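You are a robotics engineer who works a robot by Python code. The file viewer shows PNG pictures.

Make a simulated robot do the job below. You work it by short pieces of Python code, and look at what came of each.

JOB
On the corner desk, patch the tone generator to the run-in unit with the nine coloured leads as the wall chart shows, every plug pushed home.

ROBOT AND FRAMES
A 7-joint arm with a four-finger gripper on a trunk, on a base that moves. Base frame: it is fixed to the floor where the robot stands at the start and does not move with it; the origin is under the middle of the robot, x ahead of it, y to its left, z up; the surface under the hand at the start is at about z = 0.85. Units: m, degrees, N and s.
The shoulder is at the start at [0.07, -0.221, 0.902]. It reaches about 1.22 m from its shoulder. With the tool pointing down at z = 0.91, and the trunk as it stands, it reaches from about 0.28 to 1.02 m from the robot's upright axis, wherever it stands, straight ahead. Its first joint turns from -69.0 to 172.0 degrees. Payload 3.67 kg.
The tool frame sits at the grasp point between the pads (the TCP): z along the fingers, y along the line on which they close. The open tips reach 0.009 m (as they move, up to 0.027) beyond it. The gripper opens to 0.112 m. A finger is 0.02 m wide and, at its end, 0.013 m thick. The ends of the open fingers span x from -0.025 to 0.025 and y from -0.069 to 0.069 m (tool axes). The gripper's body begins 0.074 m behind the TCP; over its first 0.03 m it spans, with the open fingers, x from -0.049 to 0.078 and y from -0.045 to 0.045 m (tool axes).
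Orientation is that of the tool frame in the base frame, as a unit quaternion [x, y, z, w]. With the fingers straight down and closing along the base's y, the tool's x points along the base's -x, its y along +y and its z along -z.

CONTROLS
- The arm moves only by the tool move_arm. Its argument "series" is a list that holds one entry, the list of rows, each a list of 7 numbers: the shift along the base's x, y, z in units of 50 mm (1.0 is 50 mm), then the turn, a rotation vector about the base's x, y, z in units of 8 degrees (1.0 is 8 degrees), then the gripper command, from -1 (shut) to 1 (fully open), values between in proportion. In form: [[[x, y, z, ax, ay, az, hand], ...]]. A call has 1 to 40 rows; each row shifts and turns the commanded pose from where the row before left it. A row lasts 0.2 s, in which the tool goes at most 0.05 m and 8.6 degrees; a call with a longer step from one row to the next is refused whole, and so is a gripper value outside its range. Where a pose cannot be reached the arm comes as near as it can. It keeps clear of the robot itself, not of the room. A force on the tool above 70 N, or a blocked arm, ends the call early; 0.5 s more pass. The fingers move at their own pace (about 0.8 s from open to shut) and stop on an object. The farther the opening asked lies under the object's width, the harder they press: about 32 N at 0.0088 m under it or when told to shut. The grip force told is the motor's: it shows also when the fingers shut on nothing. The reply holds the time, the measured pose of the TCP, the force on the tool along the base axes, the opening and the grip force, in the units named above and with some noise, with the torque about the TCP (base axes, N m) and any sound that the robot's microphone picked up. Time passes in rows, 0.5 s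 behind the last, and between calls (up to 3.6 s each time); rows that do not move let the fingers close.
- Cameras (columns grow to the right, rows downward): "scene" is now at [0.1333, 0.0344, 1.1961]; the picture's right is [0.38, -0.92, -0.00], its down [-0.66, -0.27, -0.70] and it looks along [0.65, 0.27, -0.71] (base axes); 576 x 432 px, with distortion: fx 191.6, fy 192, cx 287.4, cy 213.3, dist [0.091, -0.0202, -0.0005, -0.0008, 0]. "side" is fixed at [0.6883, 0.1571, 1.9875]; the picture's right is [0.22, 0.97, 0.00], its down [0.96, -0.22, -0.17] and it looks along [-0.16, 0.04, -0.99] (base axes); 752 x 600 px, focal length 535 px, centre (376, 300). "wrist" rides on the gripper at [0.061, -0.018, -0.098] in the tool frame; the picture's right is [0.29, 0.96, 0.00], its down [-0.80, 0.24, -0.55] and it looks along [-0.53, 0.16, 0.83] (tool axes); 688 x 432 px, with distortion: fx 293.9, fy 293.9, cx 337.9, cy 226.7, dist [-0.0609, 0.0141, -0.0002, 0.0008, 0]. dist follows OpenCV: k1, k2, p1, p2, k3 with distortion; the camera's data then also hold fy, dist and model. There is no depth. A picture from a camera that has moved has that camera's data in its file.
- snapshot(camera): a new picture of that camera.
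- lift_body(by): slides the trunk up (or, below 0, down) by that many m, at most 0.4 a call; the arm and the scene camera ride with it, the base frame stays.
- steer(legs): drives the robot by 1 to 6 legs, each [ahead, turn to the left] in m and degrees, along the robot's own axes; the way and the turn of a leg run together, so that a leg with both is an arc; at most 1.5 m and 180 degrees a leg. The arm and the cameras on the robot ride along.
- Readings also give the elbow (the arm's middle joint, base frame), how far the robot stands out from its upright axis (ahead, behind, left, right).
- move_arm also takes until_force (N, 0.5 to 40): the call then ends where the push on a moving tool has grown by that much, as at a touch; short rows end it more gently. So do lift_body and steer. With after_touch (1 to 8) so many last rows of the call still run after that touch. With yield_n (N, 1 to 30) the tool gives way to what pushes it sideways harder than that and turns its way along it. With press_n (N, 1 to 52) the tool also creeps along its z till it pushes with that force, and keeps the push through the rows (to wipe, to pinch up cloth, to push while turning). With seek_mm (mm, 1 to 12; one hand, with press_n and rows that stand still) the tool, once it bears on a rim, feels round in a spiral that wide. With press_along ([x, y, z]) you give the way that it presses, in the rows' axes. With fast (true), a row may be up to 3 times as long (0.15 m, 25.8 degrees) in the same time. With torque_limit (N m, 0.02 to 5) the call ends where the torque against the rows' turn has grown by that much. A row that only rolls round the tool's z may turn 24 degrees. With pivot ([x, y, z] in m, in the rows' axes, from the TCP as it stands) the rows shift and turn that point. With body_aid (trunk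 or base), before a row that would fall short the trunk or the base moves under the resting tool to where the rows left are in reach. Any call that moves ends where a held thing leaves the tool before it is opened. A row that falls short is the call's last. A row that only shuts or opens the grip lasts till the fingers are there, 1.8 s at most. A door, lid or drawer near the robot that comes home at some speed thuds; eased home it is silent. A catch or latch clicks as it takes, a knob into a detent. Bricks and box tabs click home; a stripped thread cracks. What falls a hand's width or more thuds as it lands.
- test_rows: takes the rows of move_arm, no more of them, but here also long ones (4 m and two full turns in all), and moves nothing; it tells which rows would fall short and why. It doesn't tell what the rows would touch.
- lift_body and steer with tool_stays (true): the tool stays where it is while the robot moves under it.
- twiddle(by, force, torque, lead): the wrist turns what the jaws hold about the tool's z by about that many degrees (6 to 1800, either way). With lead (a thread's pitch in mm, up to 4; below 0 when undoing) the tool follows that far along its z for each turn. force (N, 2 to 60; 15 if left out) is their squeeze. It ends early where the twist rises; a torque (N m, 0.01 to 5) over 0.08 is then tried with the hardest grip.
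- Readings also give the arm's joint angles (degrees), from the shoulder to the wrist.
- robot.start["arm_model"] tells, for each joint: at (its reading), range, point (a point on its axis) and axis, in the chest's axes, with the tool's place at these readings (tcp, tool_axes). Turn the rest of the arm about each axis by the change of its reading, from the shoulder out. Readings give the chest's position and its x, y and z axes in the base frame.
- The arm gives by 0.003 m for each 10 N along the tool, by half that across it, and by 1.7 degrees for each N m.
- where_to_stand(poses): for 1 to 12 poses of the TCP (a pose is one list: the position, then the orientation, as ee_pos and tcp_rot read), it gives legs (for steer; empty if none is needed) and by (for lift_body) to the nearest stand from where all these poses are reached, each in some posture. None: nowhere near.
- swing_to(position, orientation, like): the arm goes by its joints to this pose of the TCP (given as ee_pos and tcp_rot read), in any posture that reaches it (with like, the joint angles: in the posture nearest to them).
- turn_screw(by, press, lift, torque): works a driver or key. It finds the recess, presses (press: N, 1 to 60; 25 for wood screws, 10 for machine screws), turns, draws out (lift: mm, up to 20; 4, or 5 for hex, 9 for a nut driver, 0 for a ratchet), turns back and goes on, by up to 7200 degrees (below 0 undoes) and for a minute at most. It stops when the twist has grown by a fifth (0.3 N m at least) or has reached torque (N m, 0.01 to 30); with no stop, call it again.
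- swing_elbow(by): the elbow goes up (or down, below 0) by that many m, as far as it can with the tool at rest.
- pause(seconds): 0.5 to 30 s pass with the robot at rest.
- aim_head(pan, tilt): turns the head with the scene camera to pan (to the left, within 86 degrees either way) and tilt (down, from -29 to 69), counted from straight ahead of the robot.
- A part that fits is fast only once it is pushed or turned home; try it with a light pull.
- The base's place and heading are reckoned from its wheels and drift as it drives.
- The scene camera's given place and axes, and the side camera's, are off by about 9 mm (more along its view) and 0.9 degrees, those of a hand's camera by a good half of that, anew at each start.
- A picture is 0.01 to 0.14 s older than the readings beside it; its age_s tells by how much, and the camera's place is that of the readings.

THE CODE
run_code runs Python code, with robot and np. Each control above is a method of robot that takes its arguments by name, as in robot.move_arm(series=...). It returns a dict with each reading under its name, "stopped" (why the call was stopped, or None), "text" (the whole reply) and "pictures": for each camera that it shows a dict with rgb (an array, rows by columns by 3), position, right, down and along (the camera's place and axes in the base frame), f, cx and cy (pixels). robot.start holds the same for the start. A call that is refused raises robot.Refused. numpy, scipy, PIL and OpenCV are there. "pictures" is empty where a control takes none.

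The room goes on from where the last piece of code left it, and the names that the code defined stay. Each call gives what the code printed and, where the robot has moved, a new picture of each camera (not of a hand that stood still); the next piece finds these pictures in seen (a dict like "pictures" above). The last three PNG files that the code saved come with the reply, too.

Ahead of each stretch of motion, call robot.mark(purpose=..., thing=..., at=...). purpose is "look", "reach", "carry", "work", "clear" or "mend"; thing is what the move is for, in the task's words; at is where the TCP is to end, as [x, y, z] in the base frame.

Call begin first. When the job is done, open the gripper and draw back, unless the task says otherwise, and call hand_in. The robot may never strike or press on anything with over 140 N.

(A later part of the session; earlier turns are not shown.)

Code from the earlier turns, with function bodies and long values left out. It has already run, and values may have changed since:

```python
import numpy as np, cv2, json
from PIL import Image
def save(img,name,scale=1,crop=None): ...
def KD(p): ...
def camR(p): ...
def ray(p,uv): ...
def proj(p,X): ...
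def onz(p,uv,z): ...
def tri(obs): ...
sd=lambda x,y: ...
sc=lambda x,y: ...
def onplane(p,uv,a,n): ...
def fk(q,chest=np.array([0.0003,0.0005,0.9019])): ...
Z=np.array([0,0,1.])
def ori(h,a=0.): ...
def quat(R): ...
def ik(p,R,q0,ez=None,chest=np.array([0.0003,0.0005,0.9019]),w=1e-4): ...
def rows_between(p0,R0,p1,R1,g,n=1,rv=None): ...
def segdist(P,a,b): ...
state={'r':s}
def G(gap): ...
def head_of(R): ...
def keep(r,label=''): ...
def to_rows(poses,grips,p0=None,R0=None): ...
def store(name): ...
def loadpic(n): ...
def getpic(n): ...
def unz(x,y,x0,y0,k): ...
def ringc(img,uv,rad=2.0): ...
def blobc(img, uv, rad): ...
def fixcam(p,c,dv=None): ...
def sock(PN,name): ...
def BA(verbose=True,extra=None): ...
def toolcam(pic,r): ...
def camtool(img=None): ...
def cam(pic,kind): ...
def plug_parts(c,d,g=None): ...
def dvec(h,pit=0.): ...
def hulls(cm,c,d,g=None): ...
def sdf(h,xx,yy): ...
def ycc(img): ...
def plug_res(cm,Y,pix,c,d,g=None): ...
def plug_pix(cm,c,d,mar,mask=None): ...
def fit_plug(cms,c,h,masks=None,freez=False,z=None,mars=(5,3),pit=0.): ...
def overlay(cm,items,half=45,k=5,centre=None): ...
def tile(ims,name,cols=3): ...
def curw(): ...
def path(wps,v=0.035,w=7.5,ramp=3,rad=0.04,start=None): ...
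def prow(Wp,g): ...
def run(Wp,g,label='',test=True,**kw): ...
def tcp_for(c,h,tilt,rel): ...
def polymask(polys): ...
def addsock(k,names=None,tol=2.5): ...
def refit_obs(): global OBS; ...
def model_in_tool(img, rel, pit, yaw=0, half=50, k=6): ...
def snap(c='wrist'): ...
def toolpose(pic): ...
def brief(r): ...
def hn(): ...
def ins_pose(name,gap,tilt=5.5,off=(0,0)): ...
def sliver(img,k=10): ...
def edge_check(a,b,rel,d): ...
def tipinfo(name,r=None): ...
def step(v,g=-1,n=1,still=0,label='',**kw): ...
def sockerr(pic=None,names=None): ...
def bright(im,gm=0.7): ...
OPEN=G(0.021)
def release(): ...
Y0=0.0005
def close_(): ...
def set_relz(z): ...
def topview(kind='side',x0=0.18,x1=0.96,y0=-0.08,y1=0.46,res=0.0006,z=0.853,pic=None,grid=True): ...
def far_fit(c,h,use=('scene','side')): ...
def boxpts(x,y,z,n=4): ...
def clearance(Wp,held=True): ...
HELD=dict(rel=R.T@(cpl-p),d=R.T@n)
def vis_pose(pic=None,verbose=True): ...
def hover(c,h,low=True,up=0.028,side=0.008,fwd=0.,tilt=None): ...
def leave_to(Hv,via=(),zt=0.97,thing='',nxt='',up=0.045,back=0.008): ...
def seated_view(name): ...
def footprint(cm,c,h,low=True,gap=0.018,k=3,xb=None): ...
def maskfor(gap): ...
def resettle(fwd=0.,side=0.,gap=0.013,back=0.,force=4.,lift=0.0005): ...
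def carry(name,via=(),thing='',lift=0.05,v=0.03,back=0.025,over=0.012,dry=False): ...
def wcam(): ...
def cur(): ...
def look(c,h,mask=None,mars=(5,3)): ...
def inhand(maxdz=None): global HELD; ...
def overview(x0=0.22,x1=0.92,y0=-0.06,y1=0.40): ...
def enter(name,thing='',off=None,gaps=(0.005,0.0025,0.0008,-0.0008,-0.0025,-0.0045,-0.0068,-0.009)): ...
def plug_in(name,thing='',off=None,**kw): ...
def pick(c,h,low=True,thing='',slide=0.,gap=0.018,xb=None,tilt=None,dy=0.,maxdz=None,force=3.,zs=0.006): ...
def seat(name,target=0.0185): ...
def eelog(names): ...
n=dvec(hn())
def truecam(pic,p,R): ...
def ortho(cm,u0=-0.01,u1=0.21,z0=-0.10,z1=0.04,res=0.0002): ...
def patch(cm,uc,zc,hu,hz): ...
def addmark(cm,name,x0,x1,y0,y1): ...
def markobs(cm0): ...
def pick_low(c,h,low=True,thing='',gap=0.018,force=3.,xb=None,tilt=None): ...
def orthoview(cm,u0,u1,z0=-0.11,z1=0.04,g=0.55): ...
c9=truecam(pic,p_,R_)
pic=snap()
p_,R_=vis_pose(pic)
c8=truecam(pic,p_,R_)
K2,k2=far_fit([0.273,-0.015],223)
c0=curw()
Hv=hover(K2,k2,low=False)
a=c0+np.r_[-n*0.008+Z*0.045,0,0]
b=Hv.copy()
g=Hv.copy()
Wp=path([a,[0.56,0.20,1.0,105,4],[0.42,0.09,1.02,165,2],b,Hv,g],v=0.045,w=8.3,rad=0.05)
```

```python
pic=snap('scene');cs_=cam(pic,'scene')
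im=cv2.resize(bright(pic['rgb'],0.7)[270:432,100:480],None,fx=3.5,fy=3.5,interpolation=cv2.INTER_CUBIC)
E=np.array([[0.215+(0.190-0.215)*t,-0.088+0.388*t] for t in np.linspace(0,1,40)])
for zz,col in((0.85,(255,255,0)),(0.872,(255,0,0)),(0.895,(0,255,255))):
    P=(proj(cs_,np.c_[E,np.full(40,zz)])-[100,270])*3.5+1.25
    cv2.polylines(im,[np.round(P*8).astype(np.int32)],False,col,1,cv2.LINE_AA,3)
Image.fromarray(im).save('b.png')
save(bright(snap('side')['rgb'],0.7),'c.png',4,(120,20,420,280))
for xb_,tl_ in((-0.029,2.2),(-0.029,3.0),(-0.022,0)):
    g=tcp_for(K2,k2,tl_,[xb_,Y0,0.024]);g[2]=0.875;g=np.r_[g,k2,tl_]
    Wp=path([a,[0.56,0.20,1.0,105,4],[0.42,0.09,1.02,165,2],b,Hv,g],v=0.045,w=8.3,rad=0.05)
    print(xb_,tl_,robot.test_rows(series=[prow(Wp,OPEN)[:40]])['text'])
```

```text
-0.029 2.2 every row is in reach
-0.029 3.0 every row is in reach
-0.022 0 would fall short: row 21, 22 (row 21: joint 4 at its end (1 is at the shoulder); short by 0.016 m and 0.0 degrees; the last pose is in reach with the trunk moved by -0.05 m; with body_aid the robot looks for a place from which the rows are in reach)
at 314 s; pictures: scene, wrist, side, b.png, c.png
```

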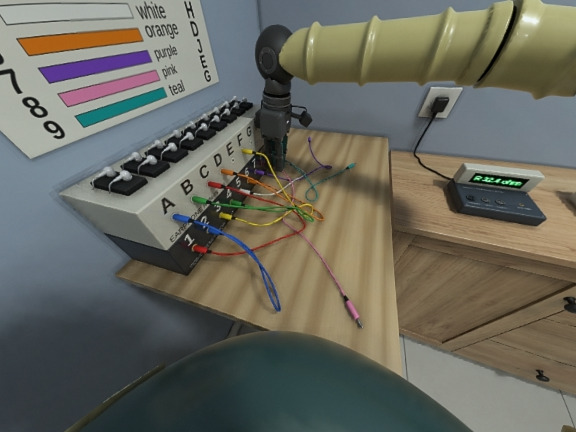

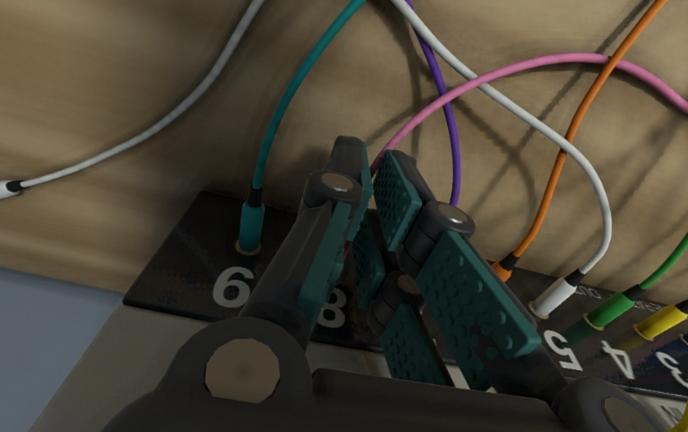

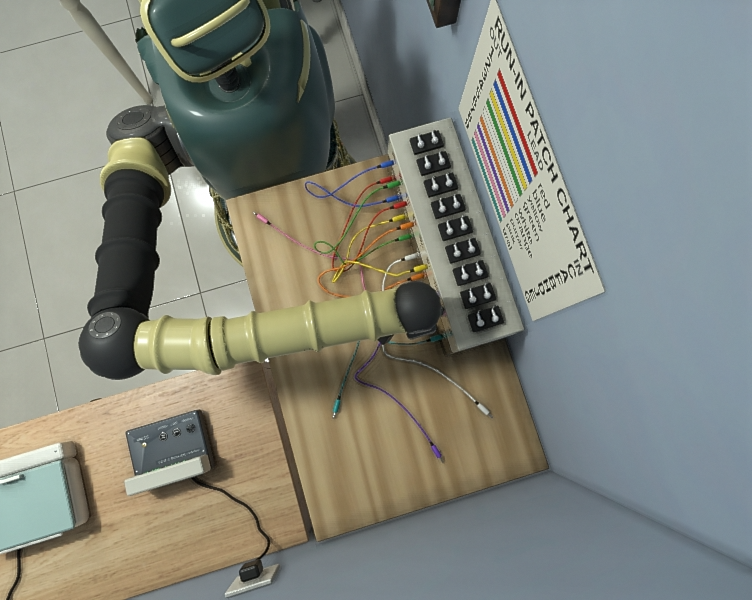

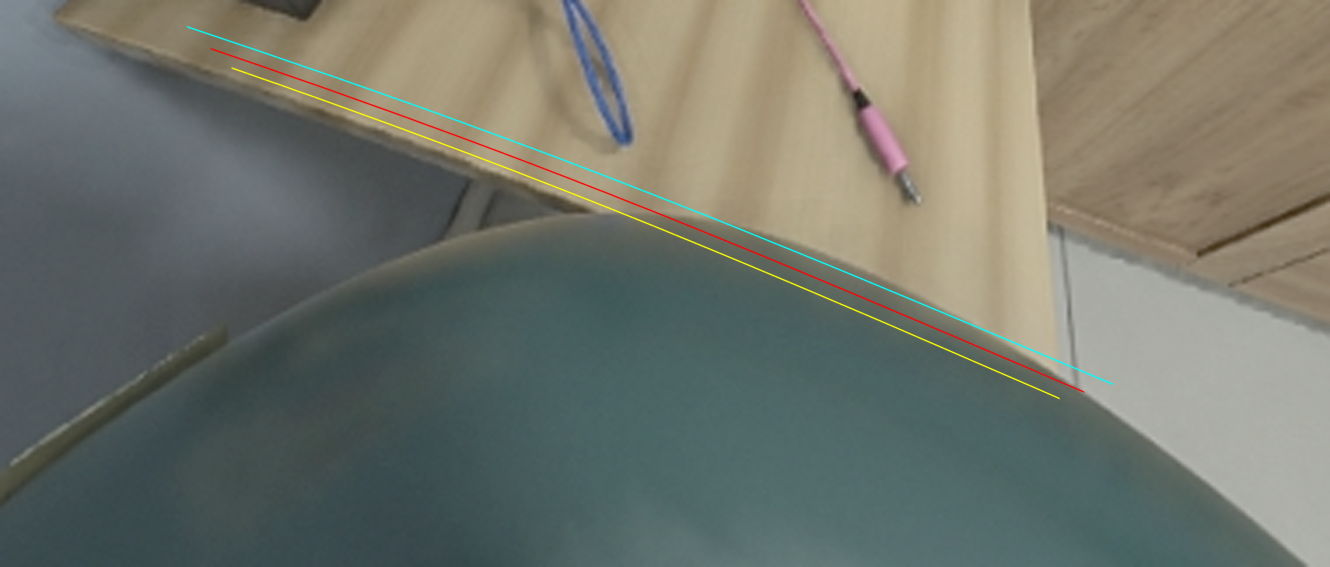

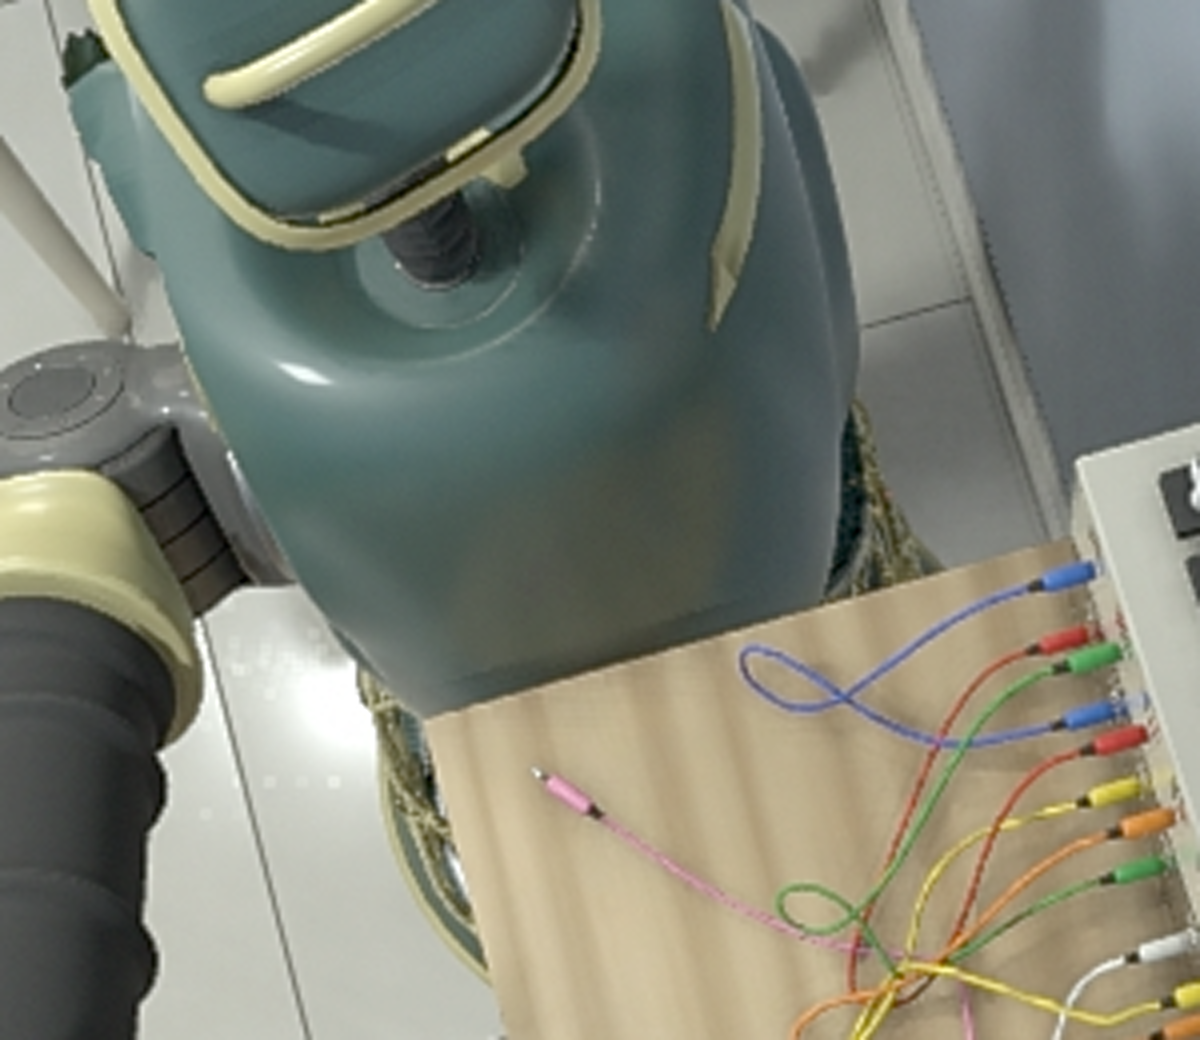

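```python
Hv=hover(K2,k2,low=False);Hh=Hv+[0,0,0.05,0,0]
r=leave_to(Hh,via=[[0.56,0.20,1.0,105,4],[0.42,0.09,1.02,165,2]],zt=0.985,thing='pink lead first plug',nxt='pink lead second plug')
robot.mark(purpose='reach',thing='pink lead second plug',at=Hv[:3].tolist())
r=keep(robot.lift_body(by=-0.05),'trunk');print(r['robot x, y, heading'],r['chest position'])
C,H,cm=look(K2,k2,mars=(8,5,3))
tile([footprint(cm,C,H,False,k=3),seated_view('8')],'a.png')
```

```text
clear [  4   9  37  62  79  92 102 112 122 133 145 156 157 154 150 146 142 137 131 121 104  98]
t 314.5 pos [0.579  0.262  0.9098] (ee-0.1+0.6-0.2) h 94.2 tilt 5.1 roll 0.2 F [0.8, -0.6, 0.6] T [-0.01, 0.03, -0.02] gap 0.0207 grip 0.0 stop: None
   q [117.3, 5.5, 86.5, 95.4, -62.3, -82.0, -5.9] elz 1.14 chz 0.902 {'mean force': [-0.28, 0.5, -0.14]}
t 319.3 pos [0.2874 0.0047 0.9557] (ee-0.1+0.1-0.7) h -135.5 tilt -0.2 roll -0.2 F [0.7, 0.1, -0.4] T [0.03, 0.02, -0.05] gap 0.0207 grip 0.2 stop: None
   q [112.4, 25.3, 117.3, 139.3, -48.9, -96.2, -103.1] elz 1.10 chz 0.901 {}
t 320.5 pos [0.2872 0.0048 0.9057] (ee-0.7-0.4+0.2) h -135.5 tilt -0.2 roll -0.2 F [1.4, 0.0, -0.1] T [0.0, 0.04, 0.0] gap 0.0207 grip 0.0 stop: None
   q [112.3, 25.4, 117.3, 139.4, -49.0, -96.1, -103.0] elz 1.05 chz 0.853 {}
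[0.002, 0.0013, 0.2] [-0.0001, -0.0003, 0.8532]
plug [ 0.2774 -0.0133  0.8553] h 222.8 err 7.2 moved [0.1 1.6 0. ] in tool [-0.0198  0.0063  0.0503]
at 321 s; pictures: scene, wrist, side, a.png
```

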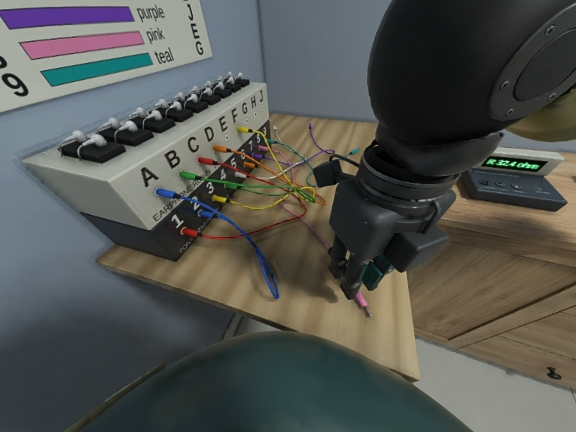

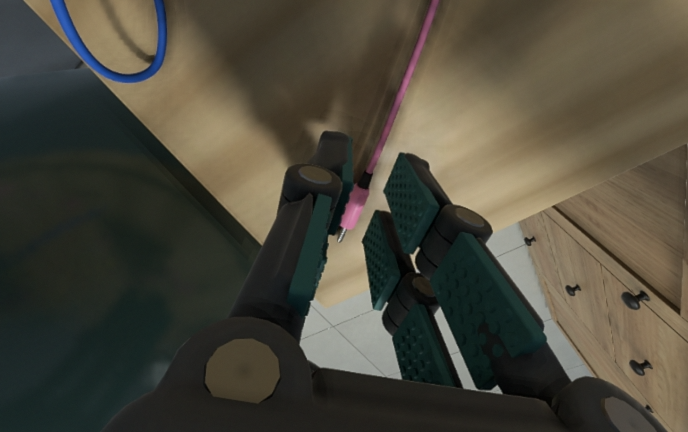

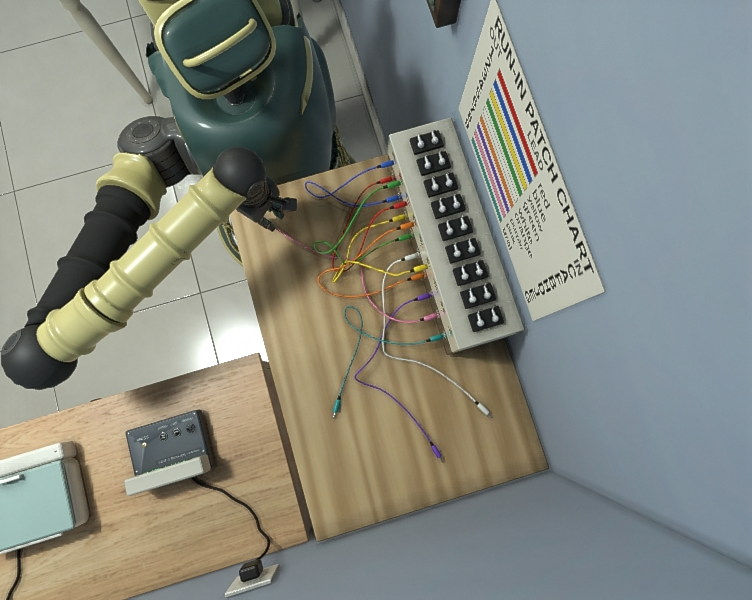

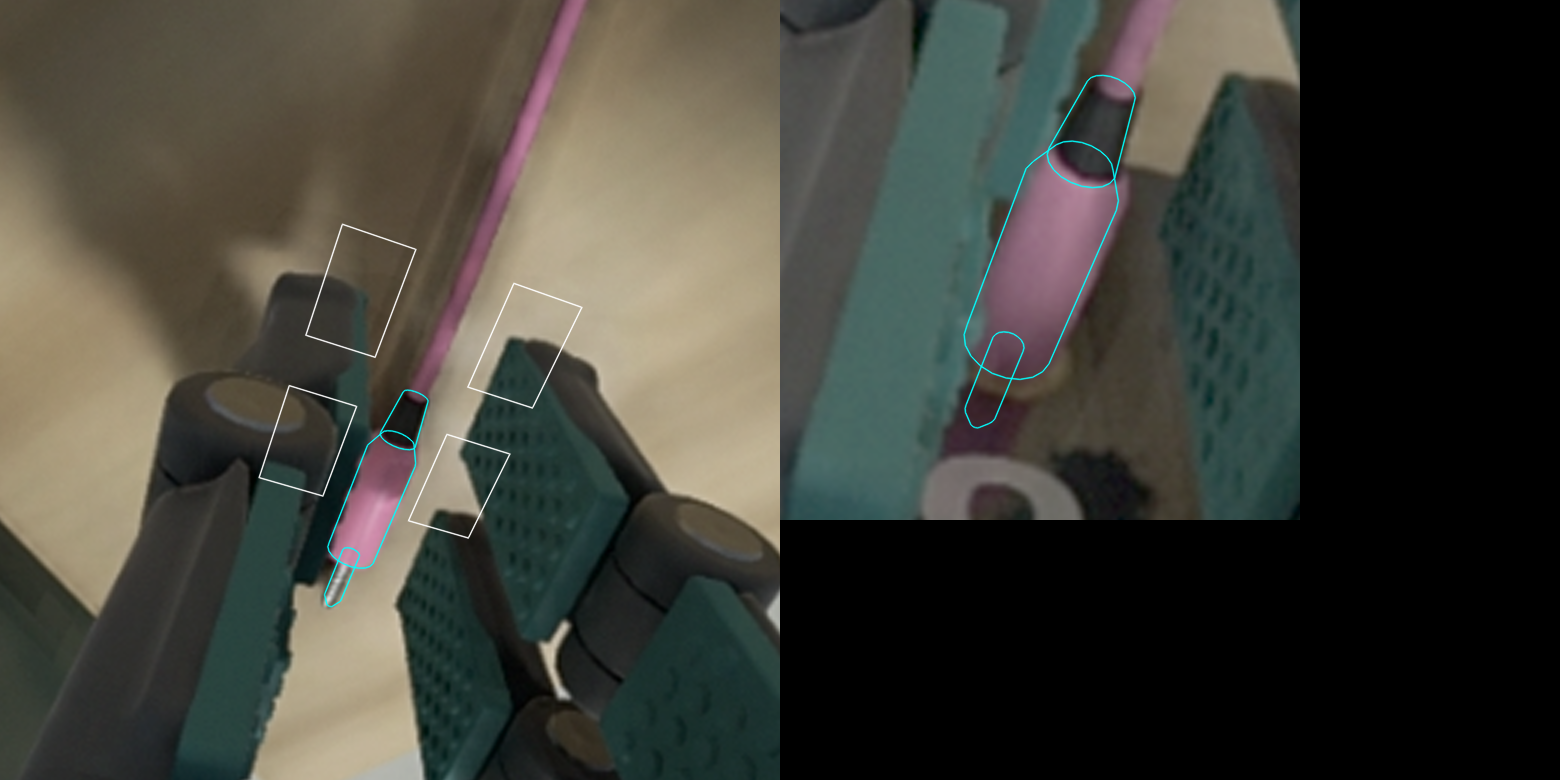

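```python
g=tcp_for(C,H,0,[-0.023,Y0,0.025]);g[2]=0.873
t=robot.test_rows(series=[prow(path([np.r_[g,H,0]],v=0.01),OPEN)])['text'];print(t,state['r']['elbow'],curw())
if 'every row' in t:
    ok=pick(C,H,False,'pink lead second plug',xb=-0.023);print(ok,HELD)
```

```text
every row is in reach [0.5114, -0.416, 1.05] [  0.2872   0.0048   0.9057 224.487   -0.204 ]
t 323.3 pos [0.2945 0.0026 0.8765] (ee+0.1-0.5+0.4) h -137.0 tilt -0.1 roll -0.2 F [-0.9, -0.3, 0.8] T [-0.07, -0.02, -0.02] gap 0.0177 grip 0.0 stop: stopped in row 11: the force on the tool changed by as much as was asked; the commanded pose now lies on the row's line, as far along as the tool got
   q [110.1, 26.0, 114.7, 141.5, -52.5, -94.9, -101.6] elz 1.03 chz 0.853 {'stopped in row 11': "the force on the tool changed by as much as was asked; the commanded pose now lies on the row's line, as far along as the tool got"}
   touch dz 0.0
   in hand [-24.2194  -0.3589  21.2345] yaw 2.7 err 5.8 moved [-0.9 -0.3  0. ]
   z by vision 21.2 by touch 21.5
rel [-24.4136   0.5     21.5104]
t 323.8 pos [0.2946 0.0023 0.8765] (ee+0.1-0.5+0.4) h -137.0 tilt -0.1 roll -0.2 F [1.1, 0.1, 0.3] T [0.0, 0.03, 0.01] gap 0.0098 grip 31.6 stop: None
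   q [110.1, 26.0, 114.8, 141.5, -52.5, -94.9, -101.7] elz 1.03 chz 0.853 {'mean force': [0.0, 0.01, 0.45]}
True {'rel': array([-0.0244,  0.0005,  0.0215]), 'd': array([-1.,  0.,  0.])}
at 324 s; pictures: scene, wrist, side, a.png
```

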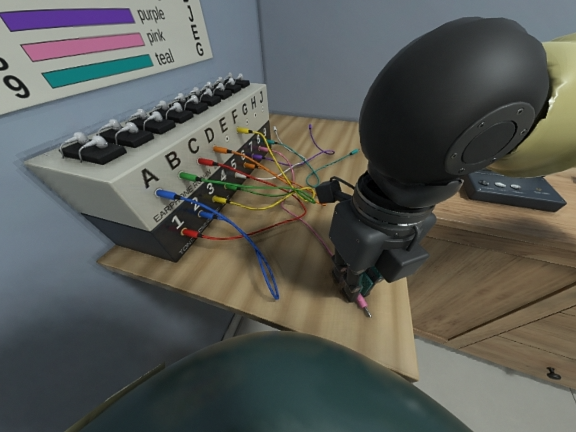

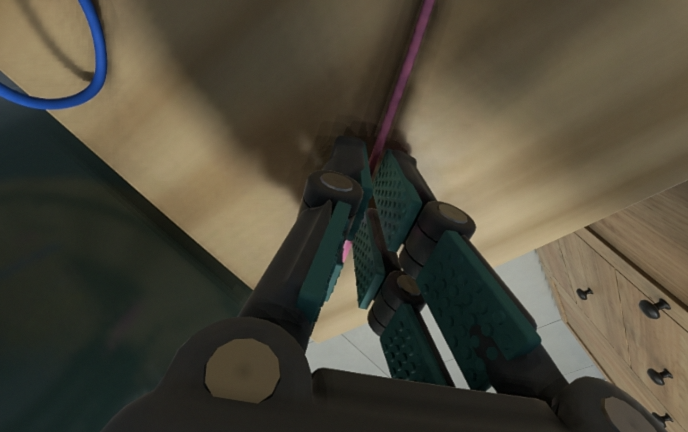

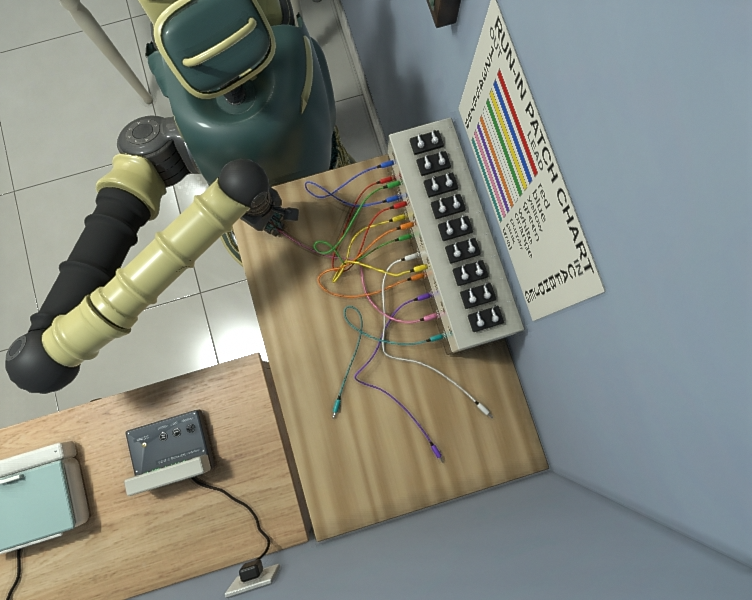

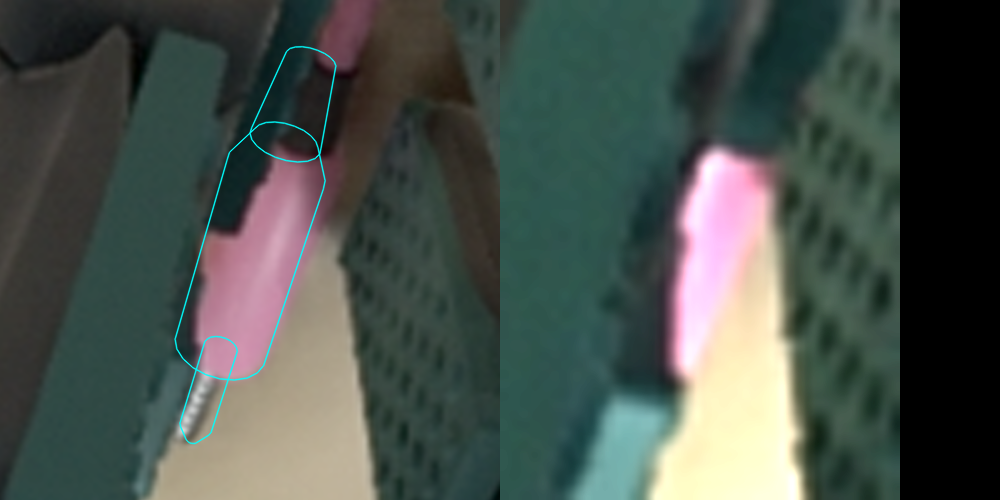

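```python
robot.mark(purpose='carry',thing='pink lead second plug to socket E',at=ins_pose('E',0.008,0)[:3].tolist())
r=keep(robot.lift_body(by=0.05),'trunk')
r=carry('E',[[0.40,-0.045,0.93,205,0],[0.54,-0.055,0.965,165,0],[0.53,0.06,1.04,115,0],[0.452,0.17,1.03,96,0]],thing='pink lead second plug to socket E',lift=0,over=0.006)
overview(0.15,0.85,-0.1,0.36);print(state['r']['elbow'])
```

```text
t 325.1 pos [0.2943 0.0028 0.926 ] (ee+0.3-0.2+0.6) h -136.9 tilt -0.2 roll -0.3 F [0.3, -0.1, 0.3] T [-0.02, -0.03, 0.01] gap 0.0097 grip 31.6 stop: None
   q [110.3, 26.1, 114.6, 141.5, -52.4, -94.7, -101.7] elz 1.08 chz 0.904 {}
clear [ 68  69  69  70  72  77  83  89  95 102 110 120 131 142 153 163 173 173 146 120  94  68  43  21   7   2] tilt 0.0
t 330.7 pos [0.4456 0.2381 0.9977] (ee-0.1+0.5-0.2) h 93.9 tilt 0.1 roll 0.2 F [-0.2, -0.1, 0.3] T [0.01, -0.03, 0.03] gap 0.0097 grip 31.8 stop: None
   q [131.4, 6.3, 88.7, 104.1, -48.9, -83.9, 1.3] elz 1.25 chz 0.904 {}
   vis: cam->true [ 0.1  0.3 -0.6] ee->true [ 0.4 -0.8 -0.1] [('G', [-0.1, -0.0]), ('H', [0.1, -0.0])]
   tip depth -8.1 u -0.1 z 0.1 | Fn -0.1 Fu -0.2 Fz 0.3 Tu 0.01 Tz 0.03
[0.4582, -0.243, 1.2463]
at 331 s; pictures: scene, wrist, side, a.png, b.png, c.png
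```

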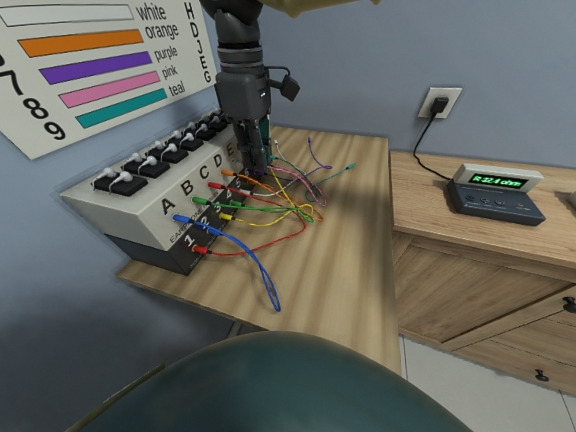

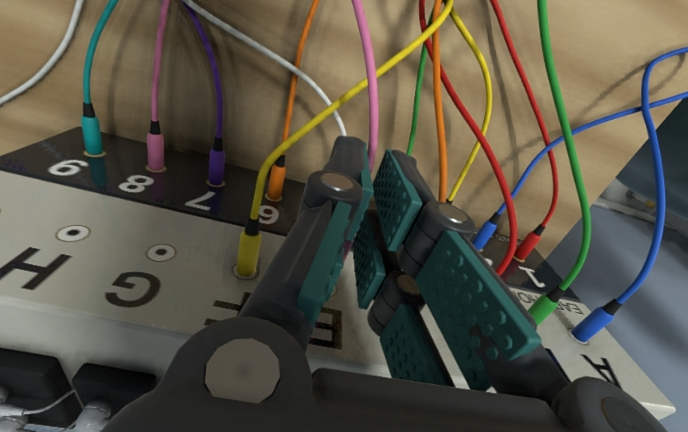

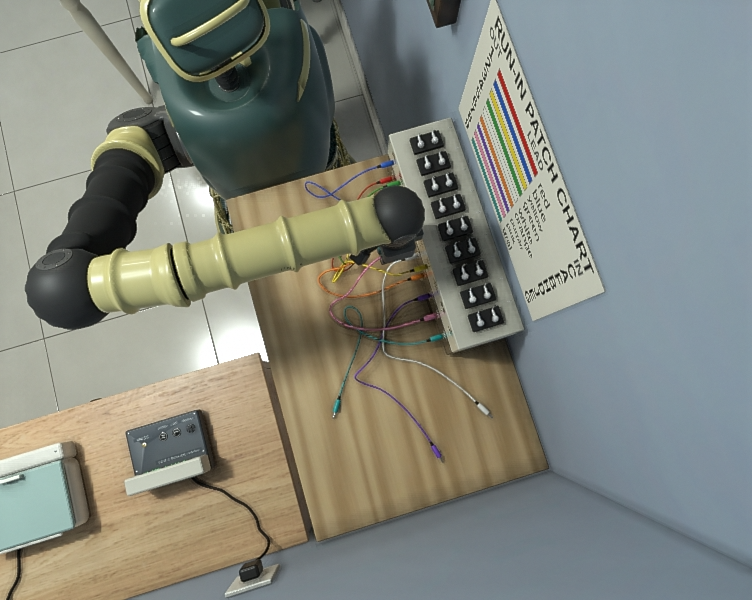

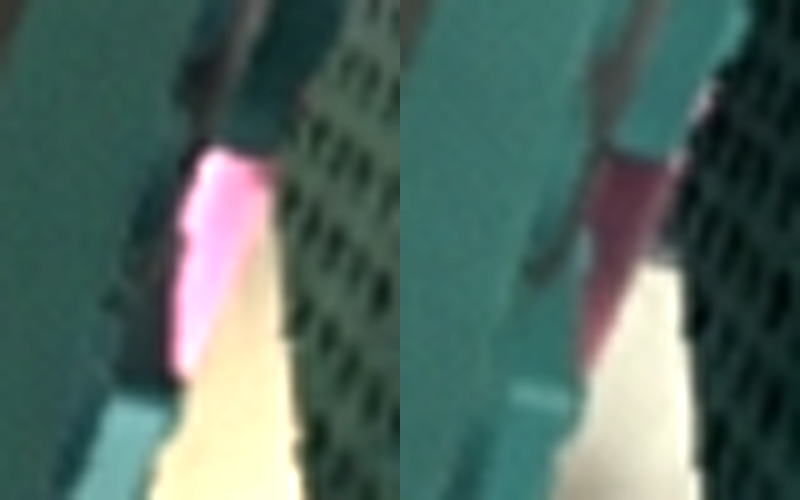

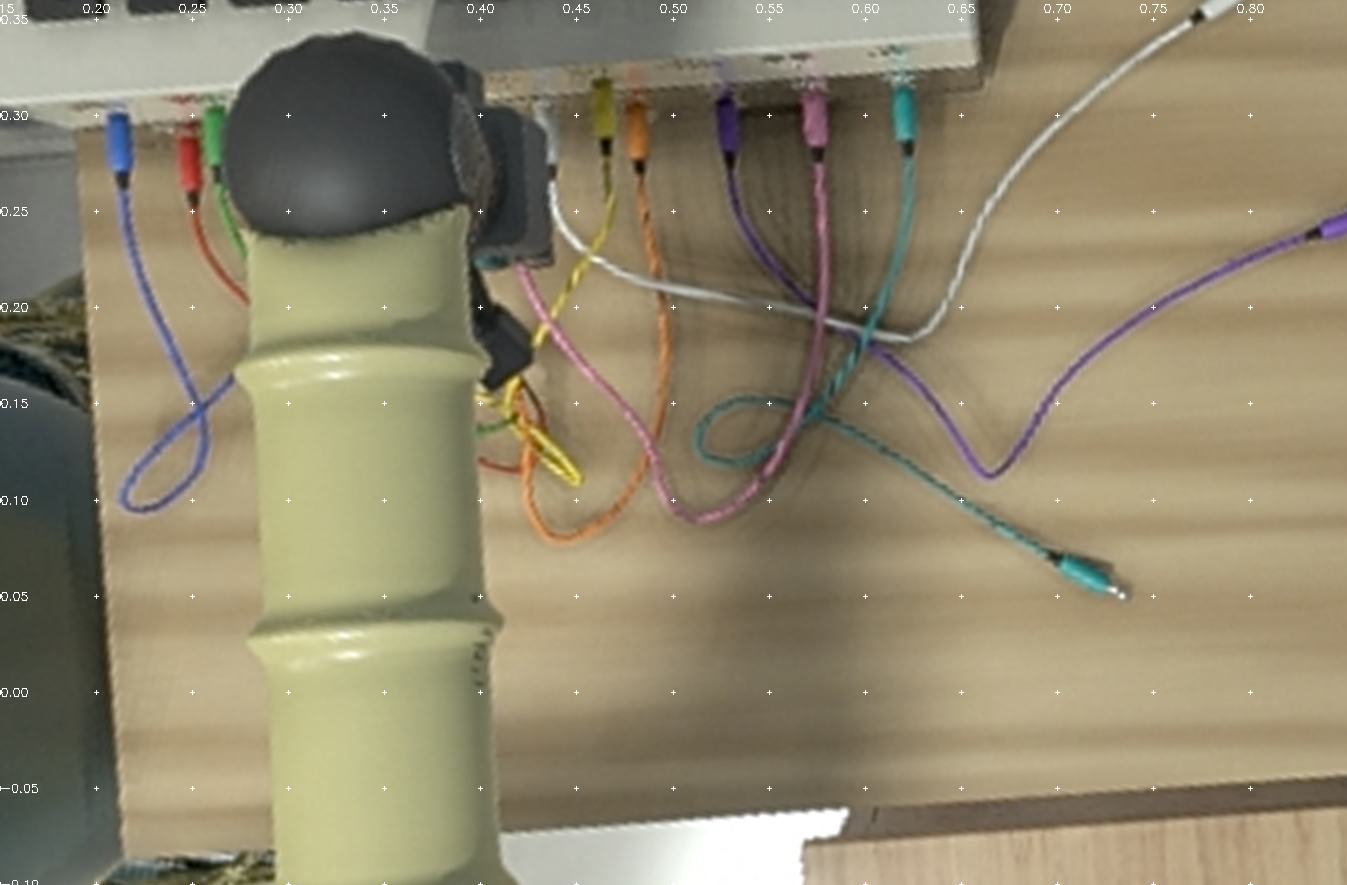

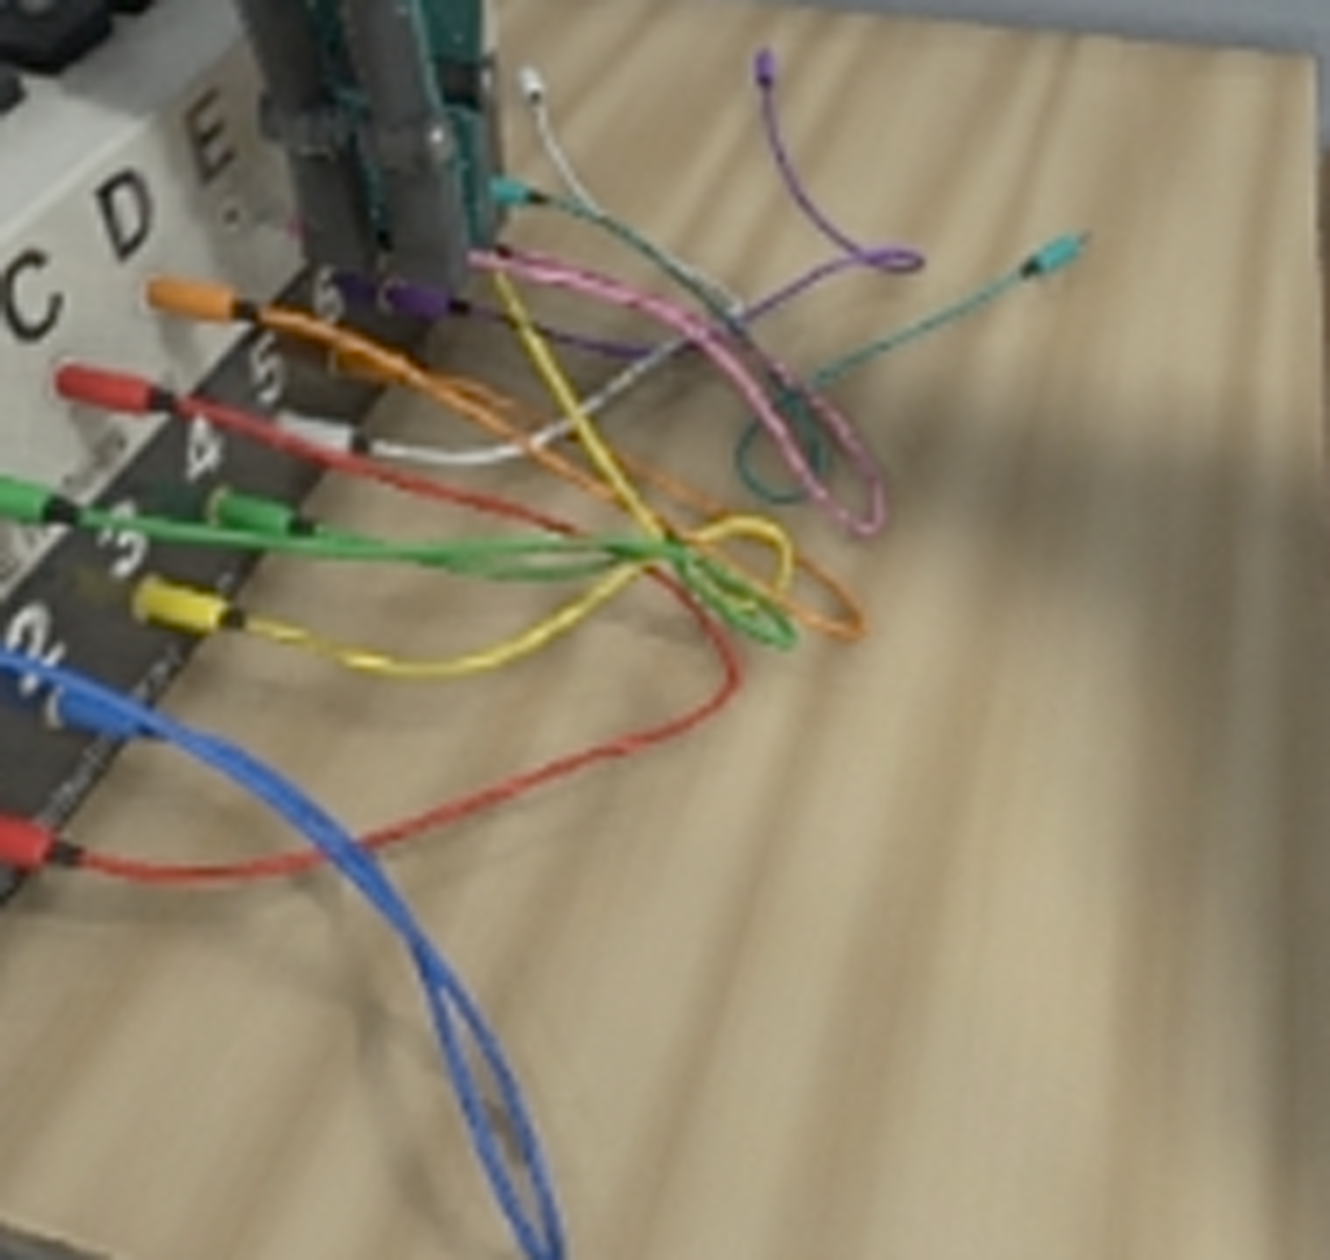

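```python
pic=snap();cE=truecam(pic,*vis_pose(pic))
ok=plug_in('E','pink lead second plug into socket E',off=(-0.0002,-0.001))
T1,h1=far_fit([0.714,0.062],-30)
```

```text
vis: cam->true [ 0.1  0.3 -0.6] ee->true [ 0.4 -0.8 -0.1] [('G', [-0.1, -0.0]), ('H', [0.1, -0.0])]
t 332.6 pos [0.4447 0.2532 0.9963] (ee-0.6+0.8-0.1) h 93.9 tilt -0.0 roll 0.2 F [-0.3, -2.3, 0.7] T [-0.03, -0.01, 0.07] gap 0.0097 grip 31.7 stop: None
   q [131.6, 4.4, 88.5, 102.5, -48.7, -83.6, 1.2] elz 1.25 chz 0.904 {}
   tip depth 7.3 u -0.2 z -1.0 | Fn -2.3 Fu -0.5 Fz 0.7 Tu -0.03 Tz 0.07
   tip depth 7.3 u -0.2 z -1.0 | Fn -2.3 Fu -0.5 Fz 0.7 Tu -0.03 Tz 0.07
t 334.2 pos [0.4443 0.2605 0.9967] (ee-0.1+0.3+0.1) h 94.1 tilt -0.4 roll 0.2 F [-1.2, -14.7, -0.5] T [-0.3, 0.07, 0.1] gap 0.0097 grip 32.1 stop: None
   q [131.8, 3.4, 88.3, 101.4, -48.4, -83.9, 0.9] elz 1.25 chz 0.902 {'mean force': [-2.33, -14.81, -0.15], 'heard': 'snap'}
   tip depth 14.4 u -0.3 z -1.0 | Fn -14.6 Fu -3.4 Fz -0.1 Tu -0.29 Tz 0.10
t 335.5 pos [0.4443 0.2604 0.9964] (ee+0.1-0.3-0.6) h 94.1 tilt 0.4 roll 0.2 F [-2.7, 7.0, 1.8] T [0.18, 0.03, 0.1] gap 0.0097 grip 31.5 stop: None
   q [131.3, 4.0, 88.8, 102.1, -49.1, -83.4, 1.3] elz 1.25 chz 0.904 {'mean force': [-1.45, 3.58, -0.49]}
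   tip depth 14.6 u -0.3 z -0.5 | Fn 3.7 Fu -1.2 Fz -0.5 Tu 0.18 Tz 0.10
HOME
far fit [0.7124 0.0622 0.8553] h -29.4 err 5.8
at 336 s; pictures: scene, wrist, side, a.png
```

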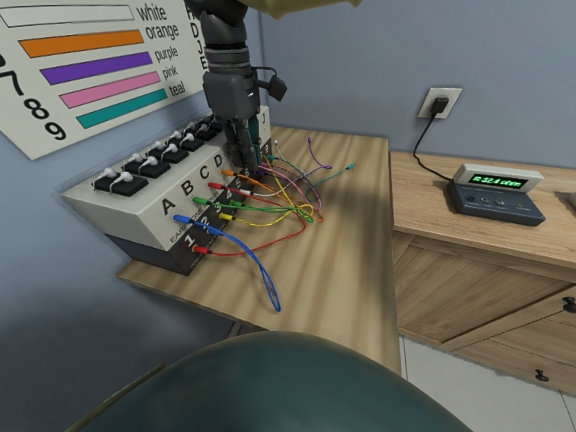

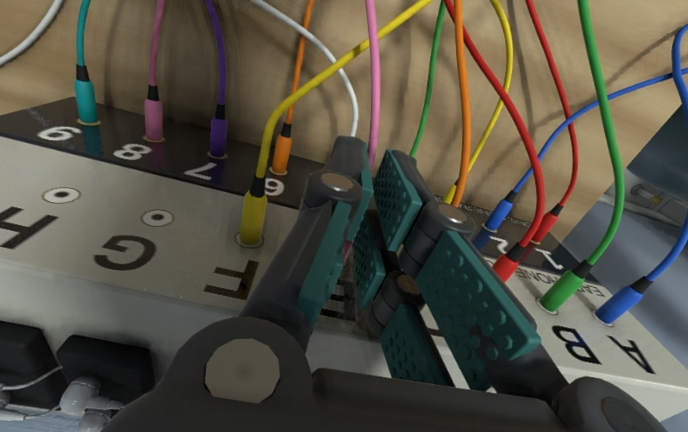

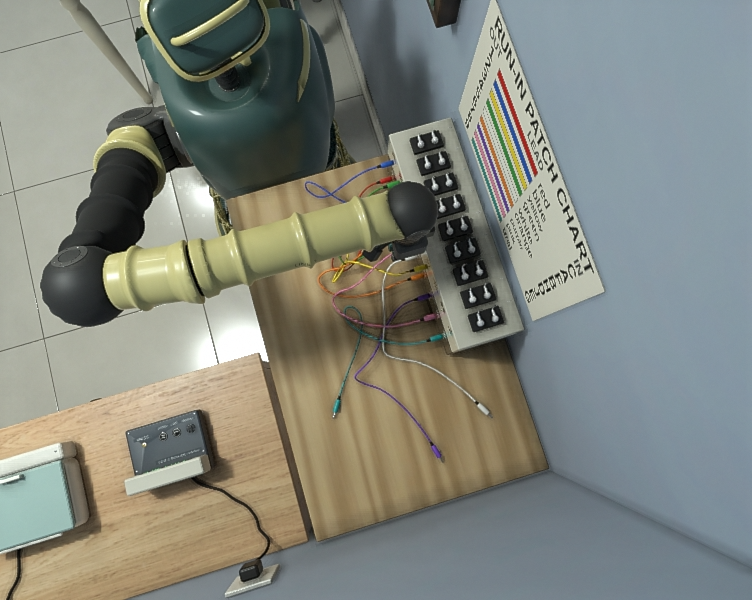

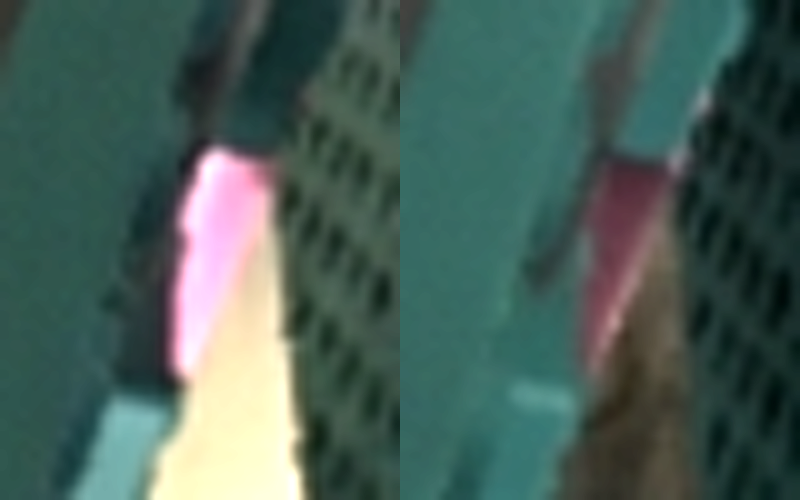

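```python
Hv=hover(T1,h1,low=False)
r=leave_to(Hv,via=[[0.53,0.18,1.045,60,0]],zt=0.975,thing='pink lead second plug',nxt='teal lead second plug',up=0.04)
C,H,cm=look(T1,h1)
tile([footprint(cm,C,H,False,k=3),seated_view('E')],'a.png');print(state['r']['elbow'])
```

```text
clear [ 12  17  31  47  62  76  88 101 112 120 127 136 147 145 139 133 123 105  74  54  47]
t 336.5 pos [0.4449 0.2592 0.9958] (ee-1.3+1.5-0.2) h 94.2 tilt 0.6 roll 0.2 F [-0.4, -0.6, 0.2] T [0.0, -0.06, 0.03] gap 0.0209 grip 0.1 stop: None
   q [131.2, 4.1, 88.8, 102.2, -49.1, -83.2, 1.2] elz 1.25 chz 0.904 {'mean force': [-0.28, 1.05, 0.42]}
t 341.2 pos [0.6885 0.0666 0.905 ] (ee-0.5+0.7+1.2) h -29.4 tilt -0.9 roll -0.2 F [-0.5, -0.6, -0.2] T [0.03, -0.03, -0.01] gap 0.0209 grip 0.0 stop: None
   q [139.0, 12.4, 51.5, 96.5, -40.4, -69.0, 86.5] elz 1.28 chz 0.904 {}
plug [0.713  0.0625 0.8553] h -28.8 err 4.7 moved [0.6 0.3 0. ] in tool [-0.0242  0.0086  0.0493]
[0.422, -0.3044, 1.2777]
at 341 s; pictures: scene, wrist, side, a.png
```

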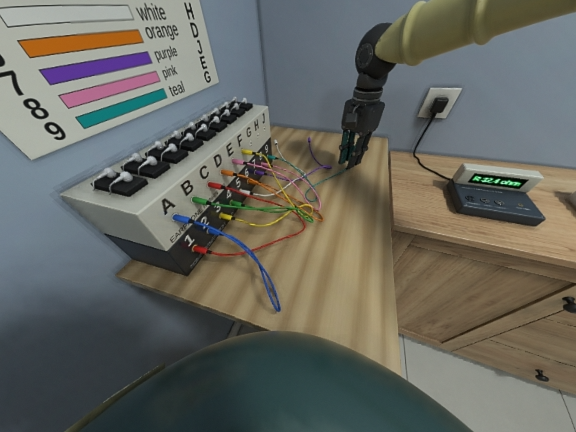

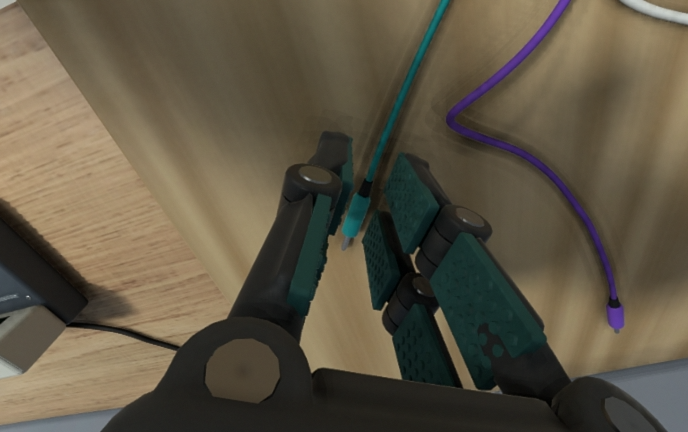

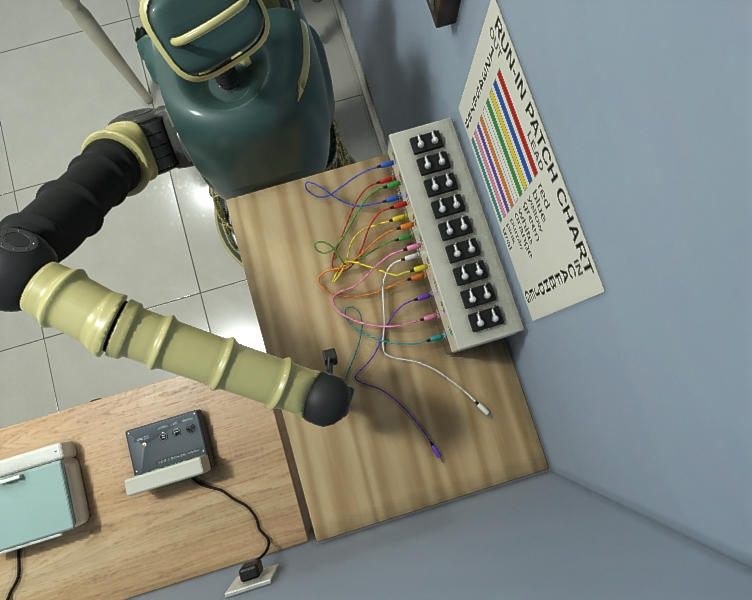

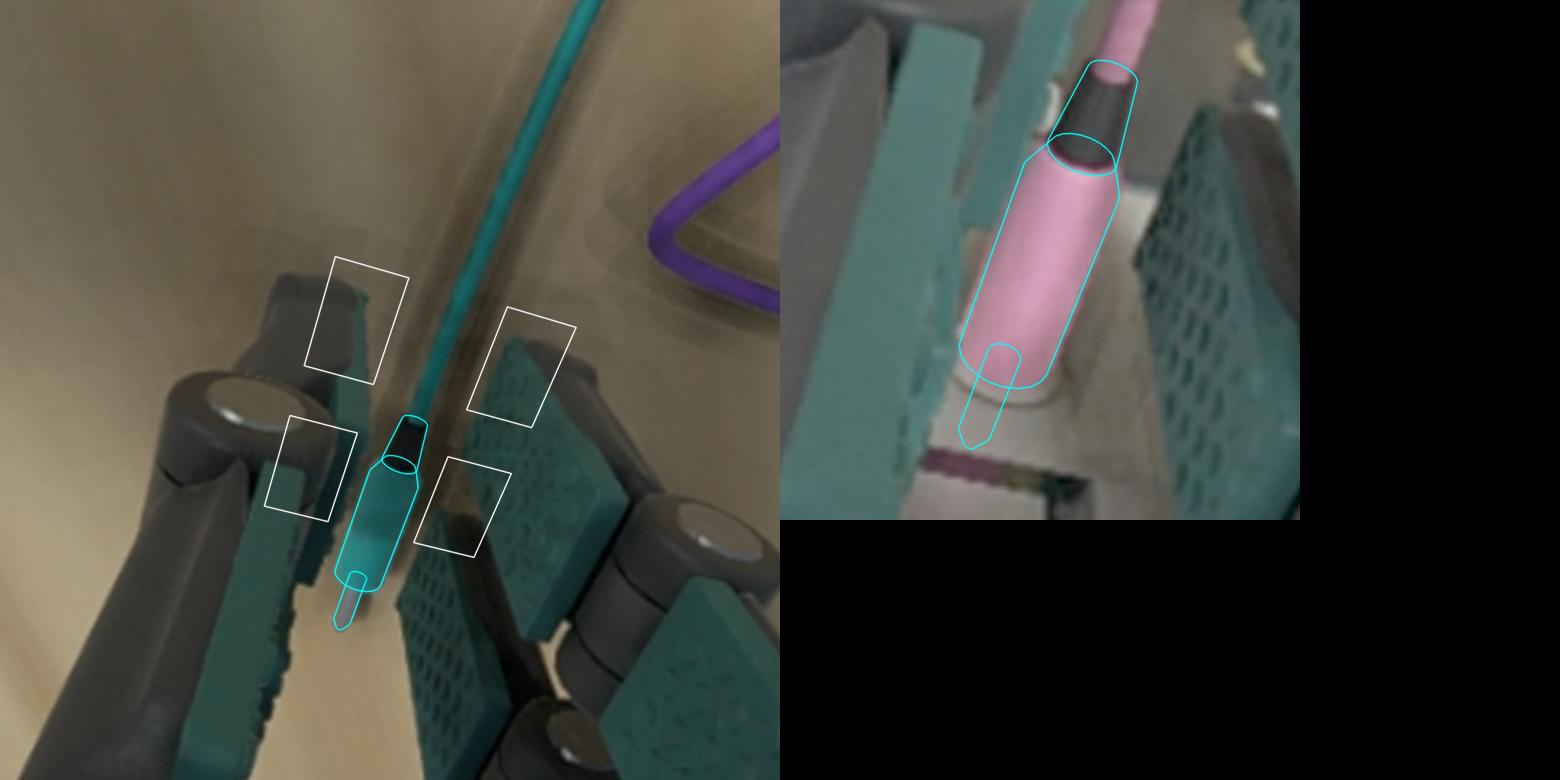

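```python
ok=pick(C,H,False,'teal lead second plug',xb=-0.0225);print(ok,HELD)
```

```text
t 344.1 pos [0.6926 0.0727 0.877 ] (ee-0.6+0.5+1.0) h -28.9 tilt 0.1 roll 0.2 F [-0.5, 1.2, 0.1] T [0.01, 0.02, 0.0] gap 0.0178 grip 0.0 stop: stopped in row 12: the force on the tool changed by as much as was asked; the commanded pose now lies on the row's line, as far along as the tool got
   q [137.6, 11.4, 50.6, 97.4, -42.3, -65.8, 87.2] elz 1.27 chz 0.904 {'stopped in row 12': "the force on the tool changed by as much as was asked; the commanded pose now lies on the row's line, as far along as the tool got"}
   touch dz 0.5
   in hand [-22.7934   0.6033  21.7462] yaw 1.8 err 5.8 moved [-0.1 -0.2  0. ]
   z by vision 21.7 by touch 21.5
rel [-22.7549   0.5     21.6903]
t 344.7 pos [0.6928 0.0725 0.8768] (ee-0.6+0.4+1.0) h -28.9 tilt 0.0 roll 0.2 F [0.7, 0.0, 0.4] T [-0.03, 0.01, -0.01] gap 0.0098 grip 31.5 stop: None
   q [137.6, 11.4, 50.6, 97.4, -42.3, -65.8, 87.2] elz 1.27 chz 0.904 {'mean force': [0.09, -0.11, 0.13]}
True {'rel': array([-0.0228,  0.0005,  0.0217]), 'd': array([-1.,  0.,  0.])}
at 345 s; pictures: scene, wrist, side, a.png
```

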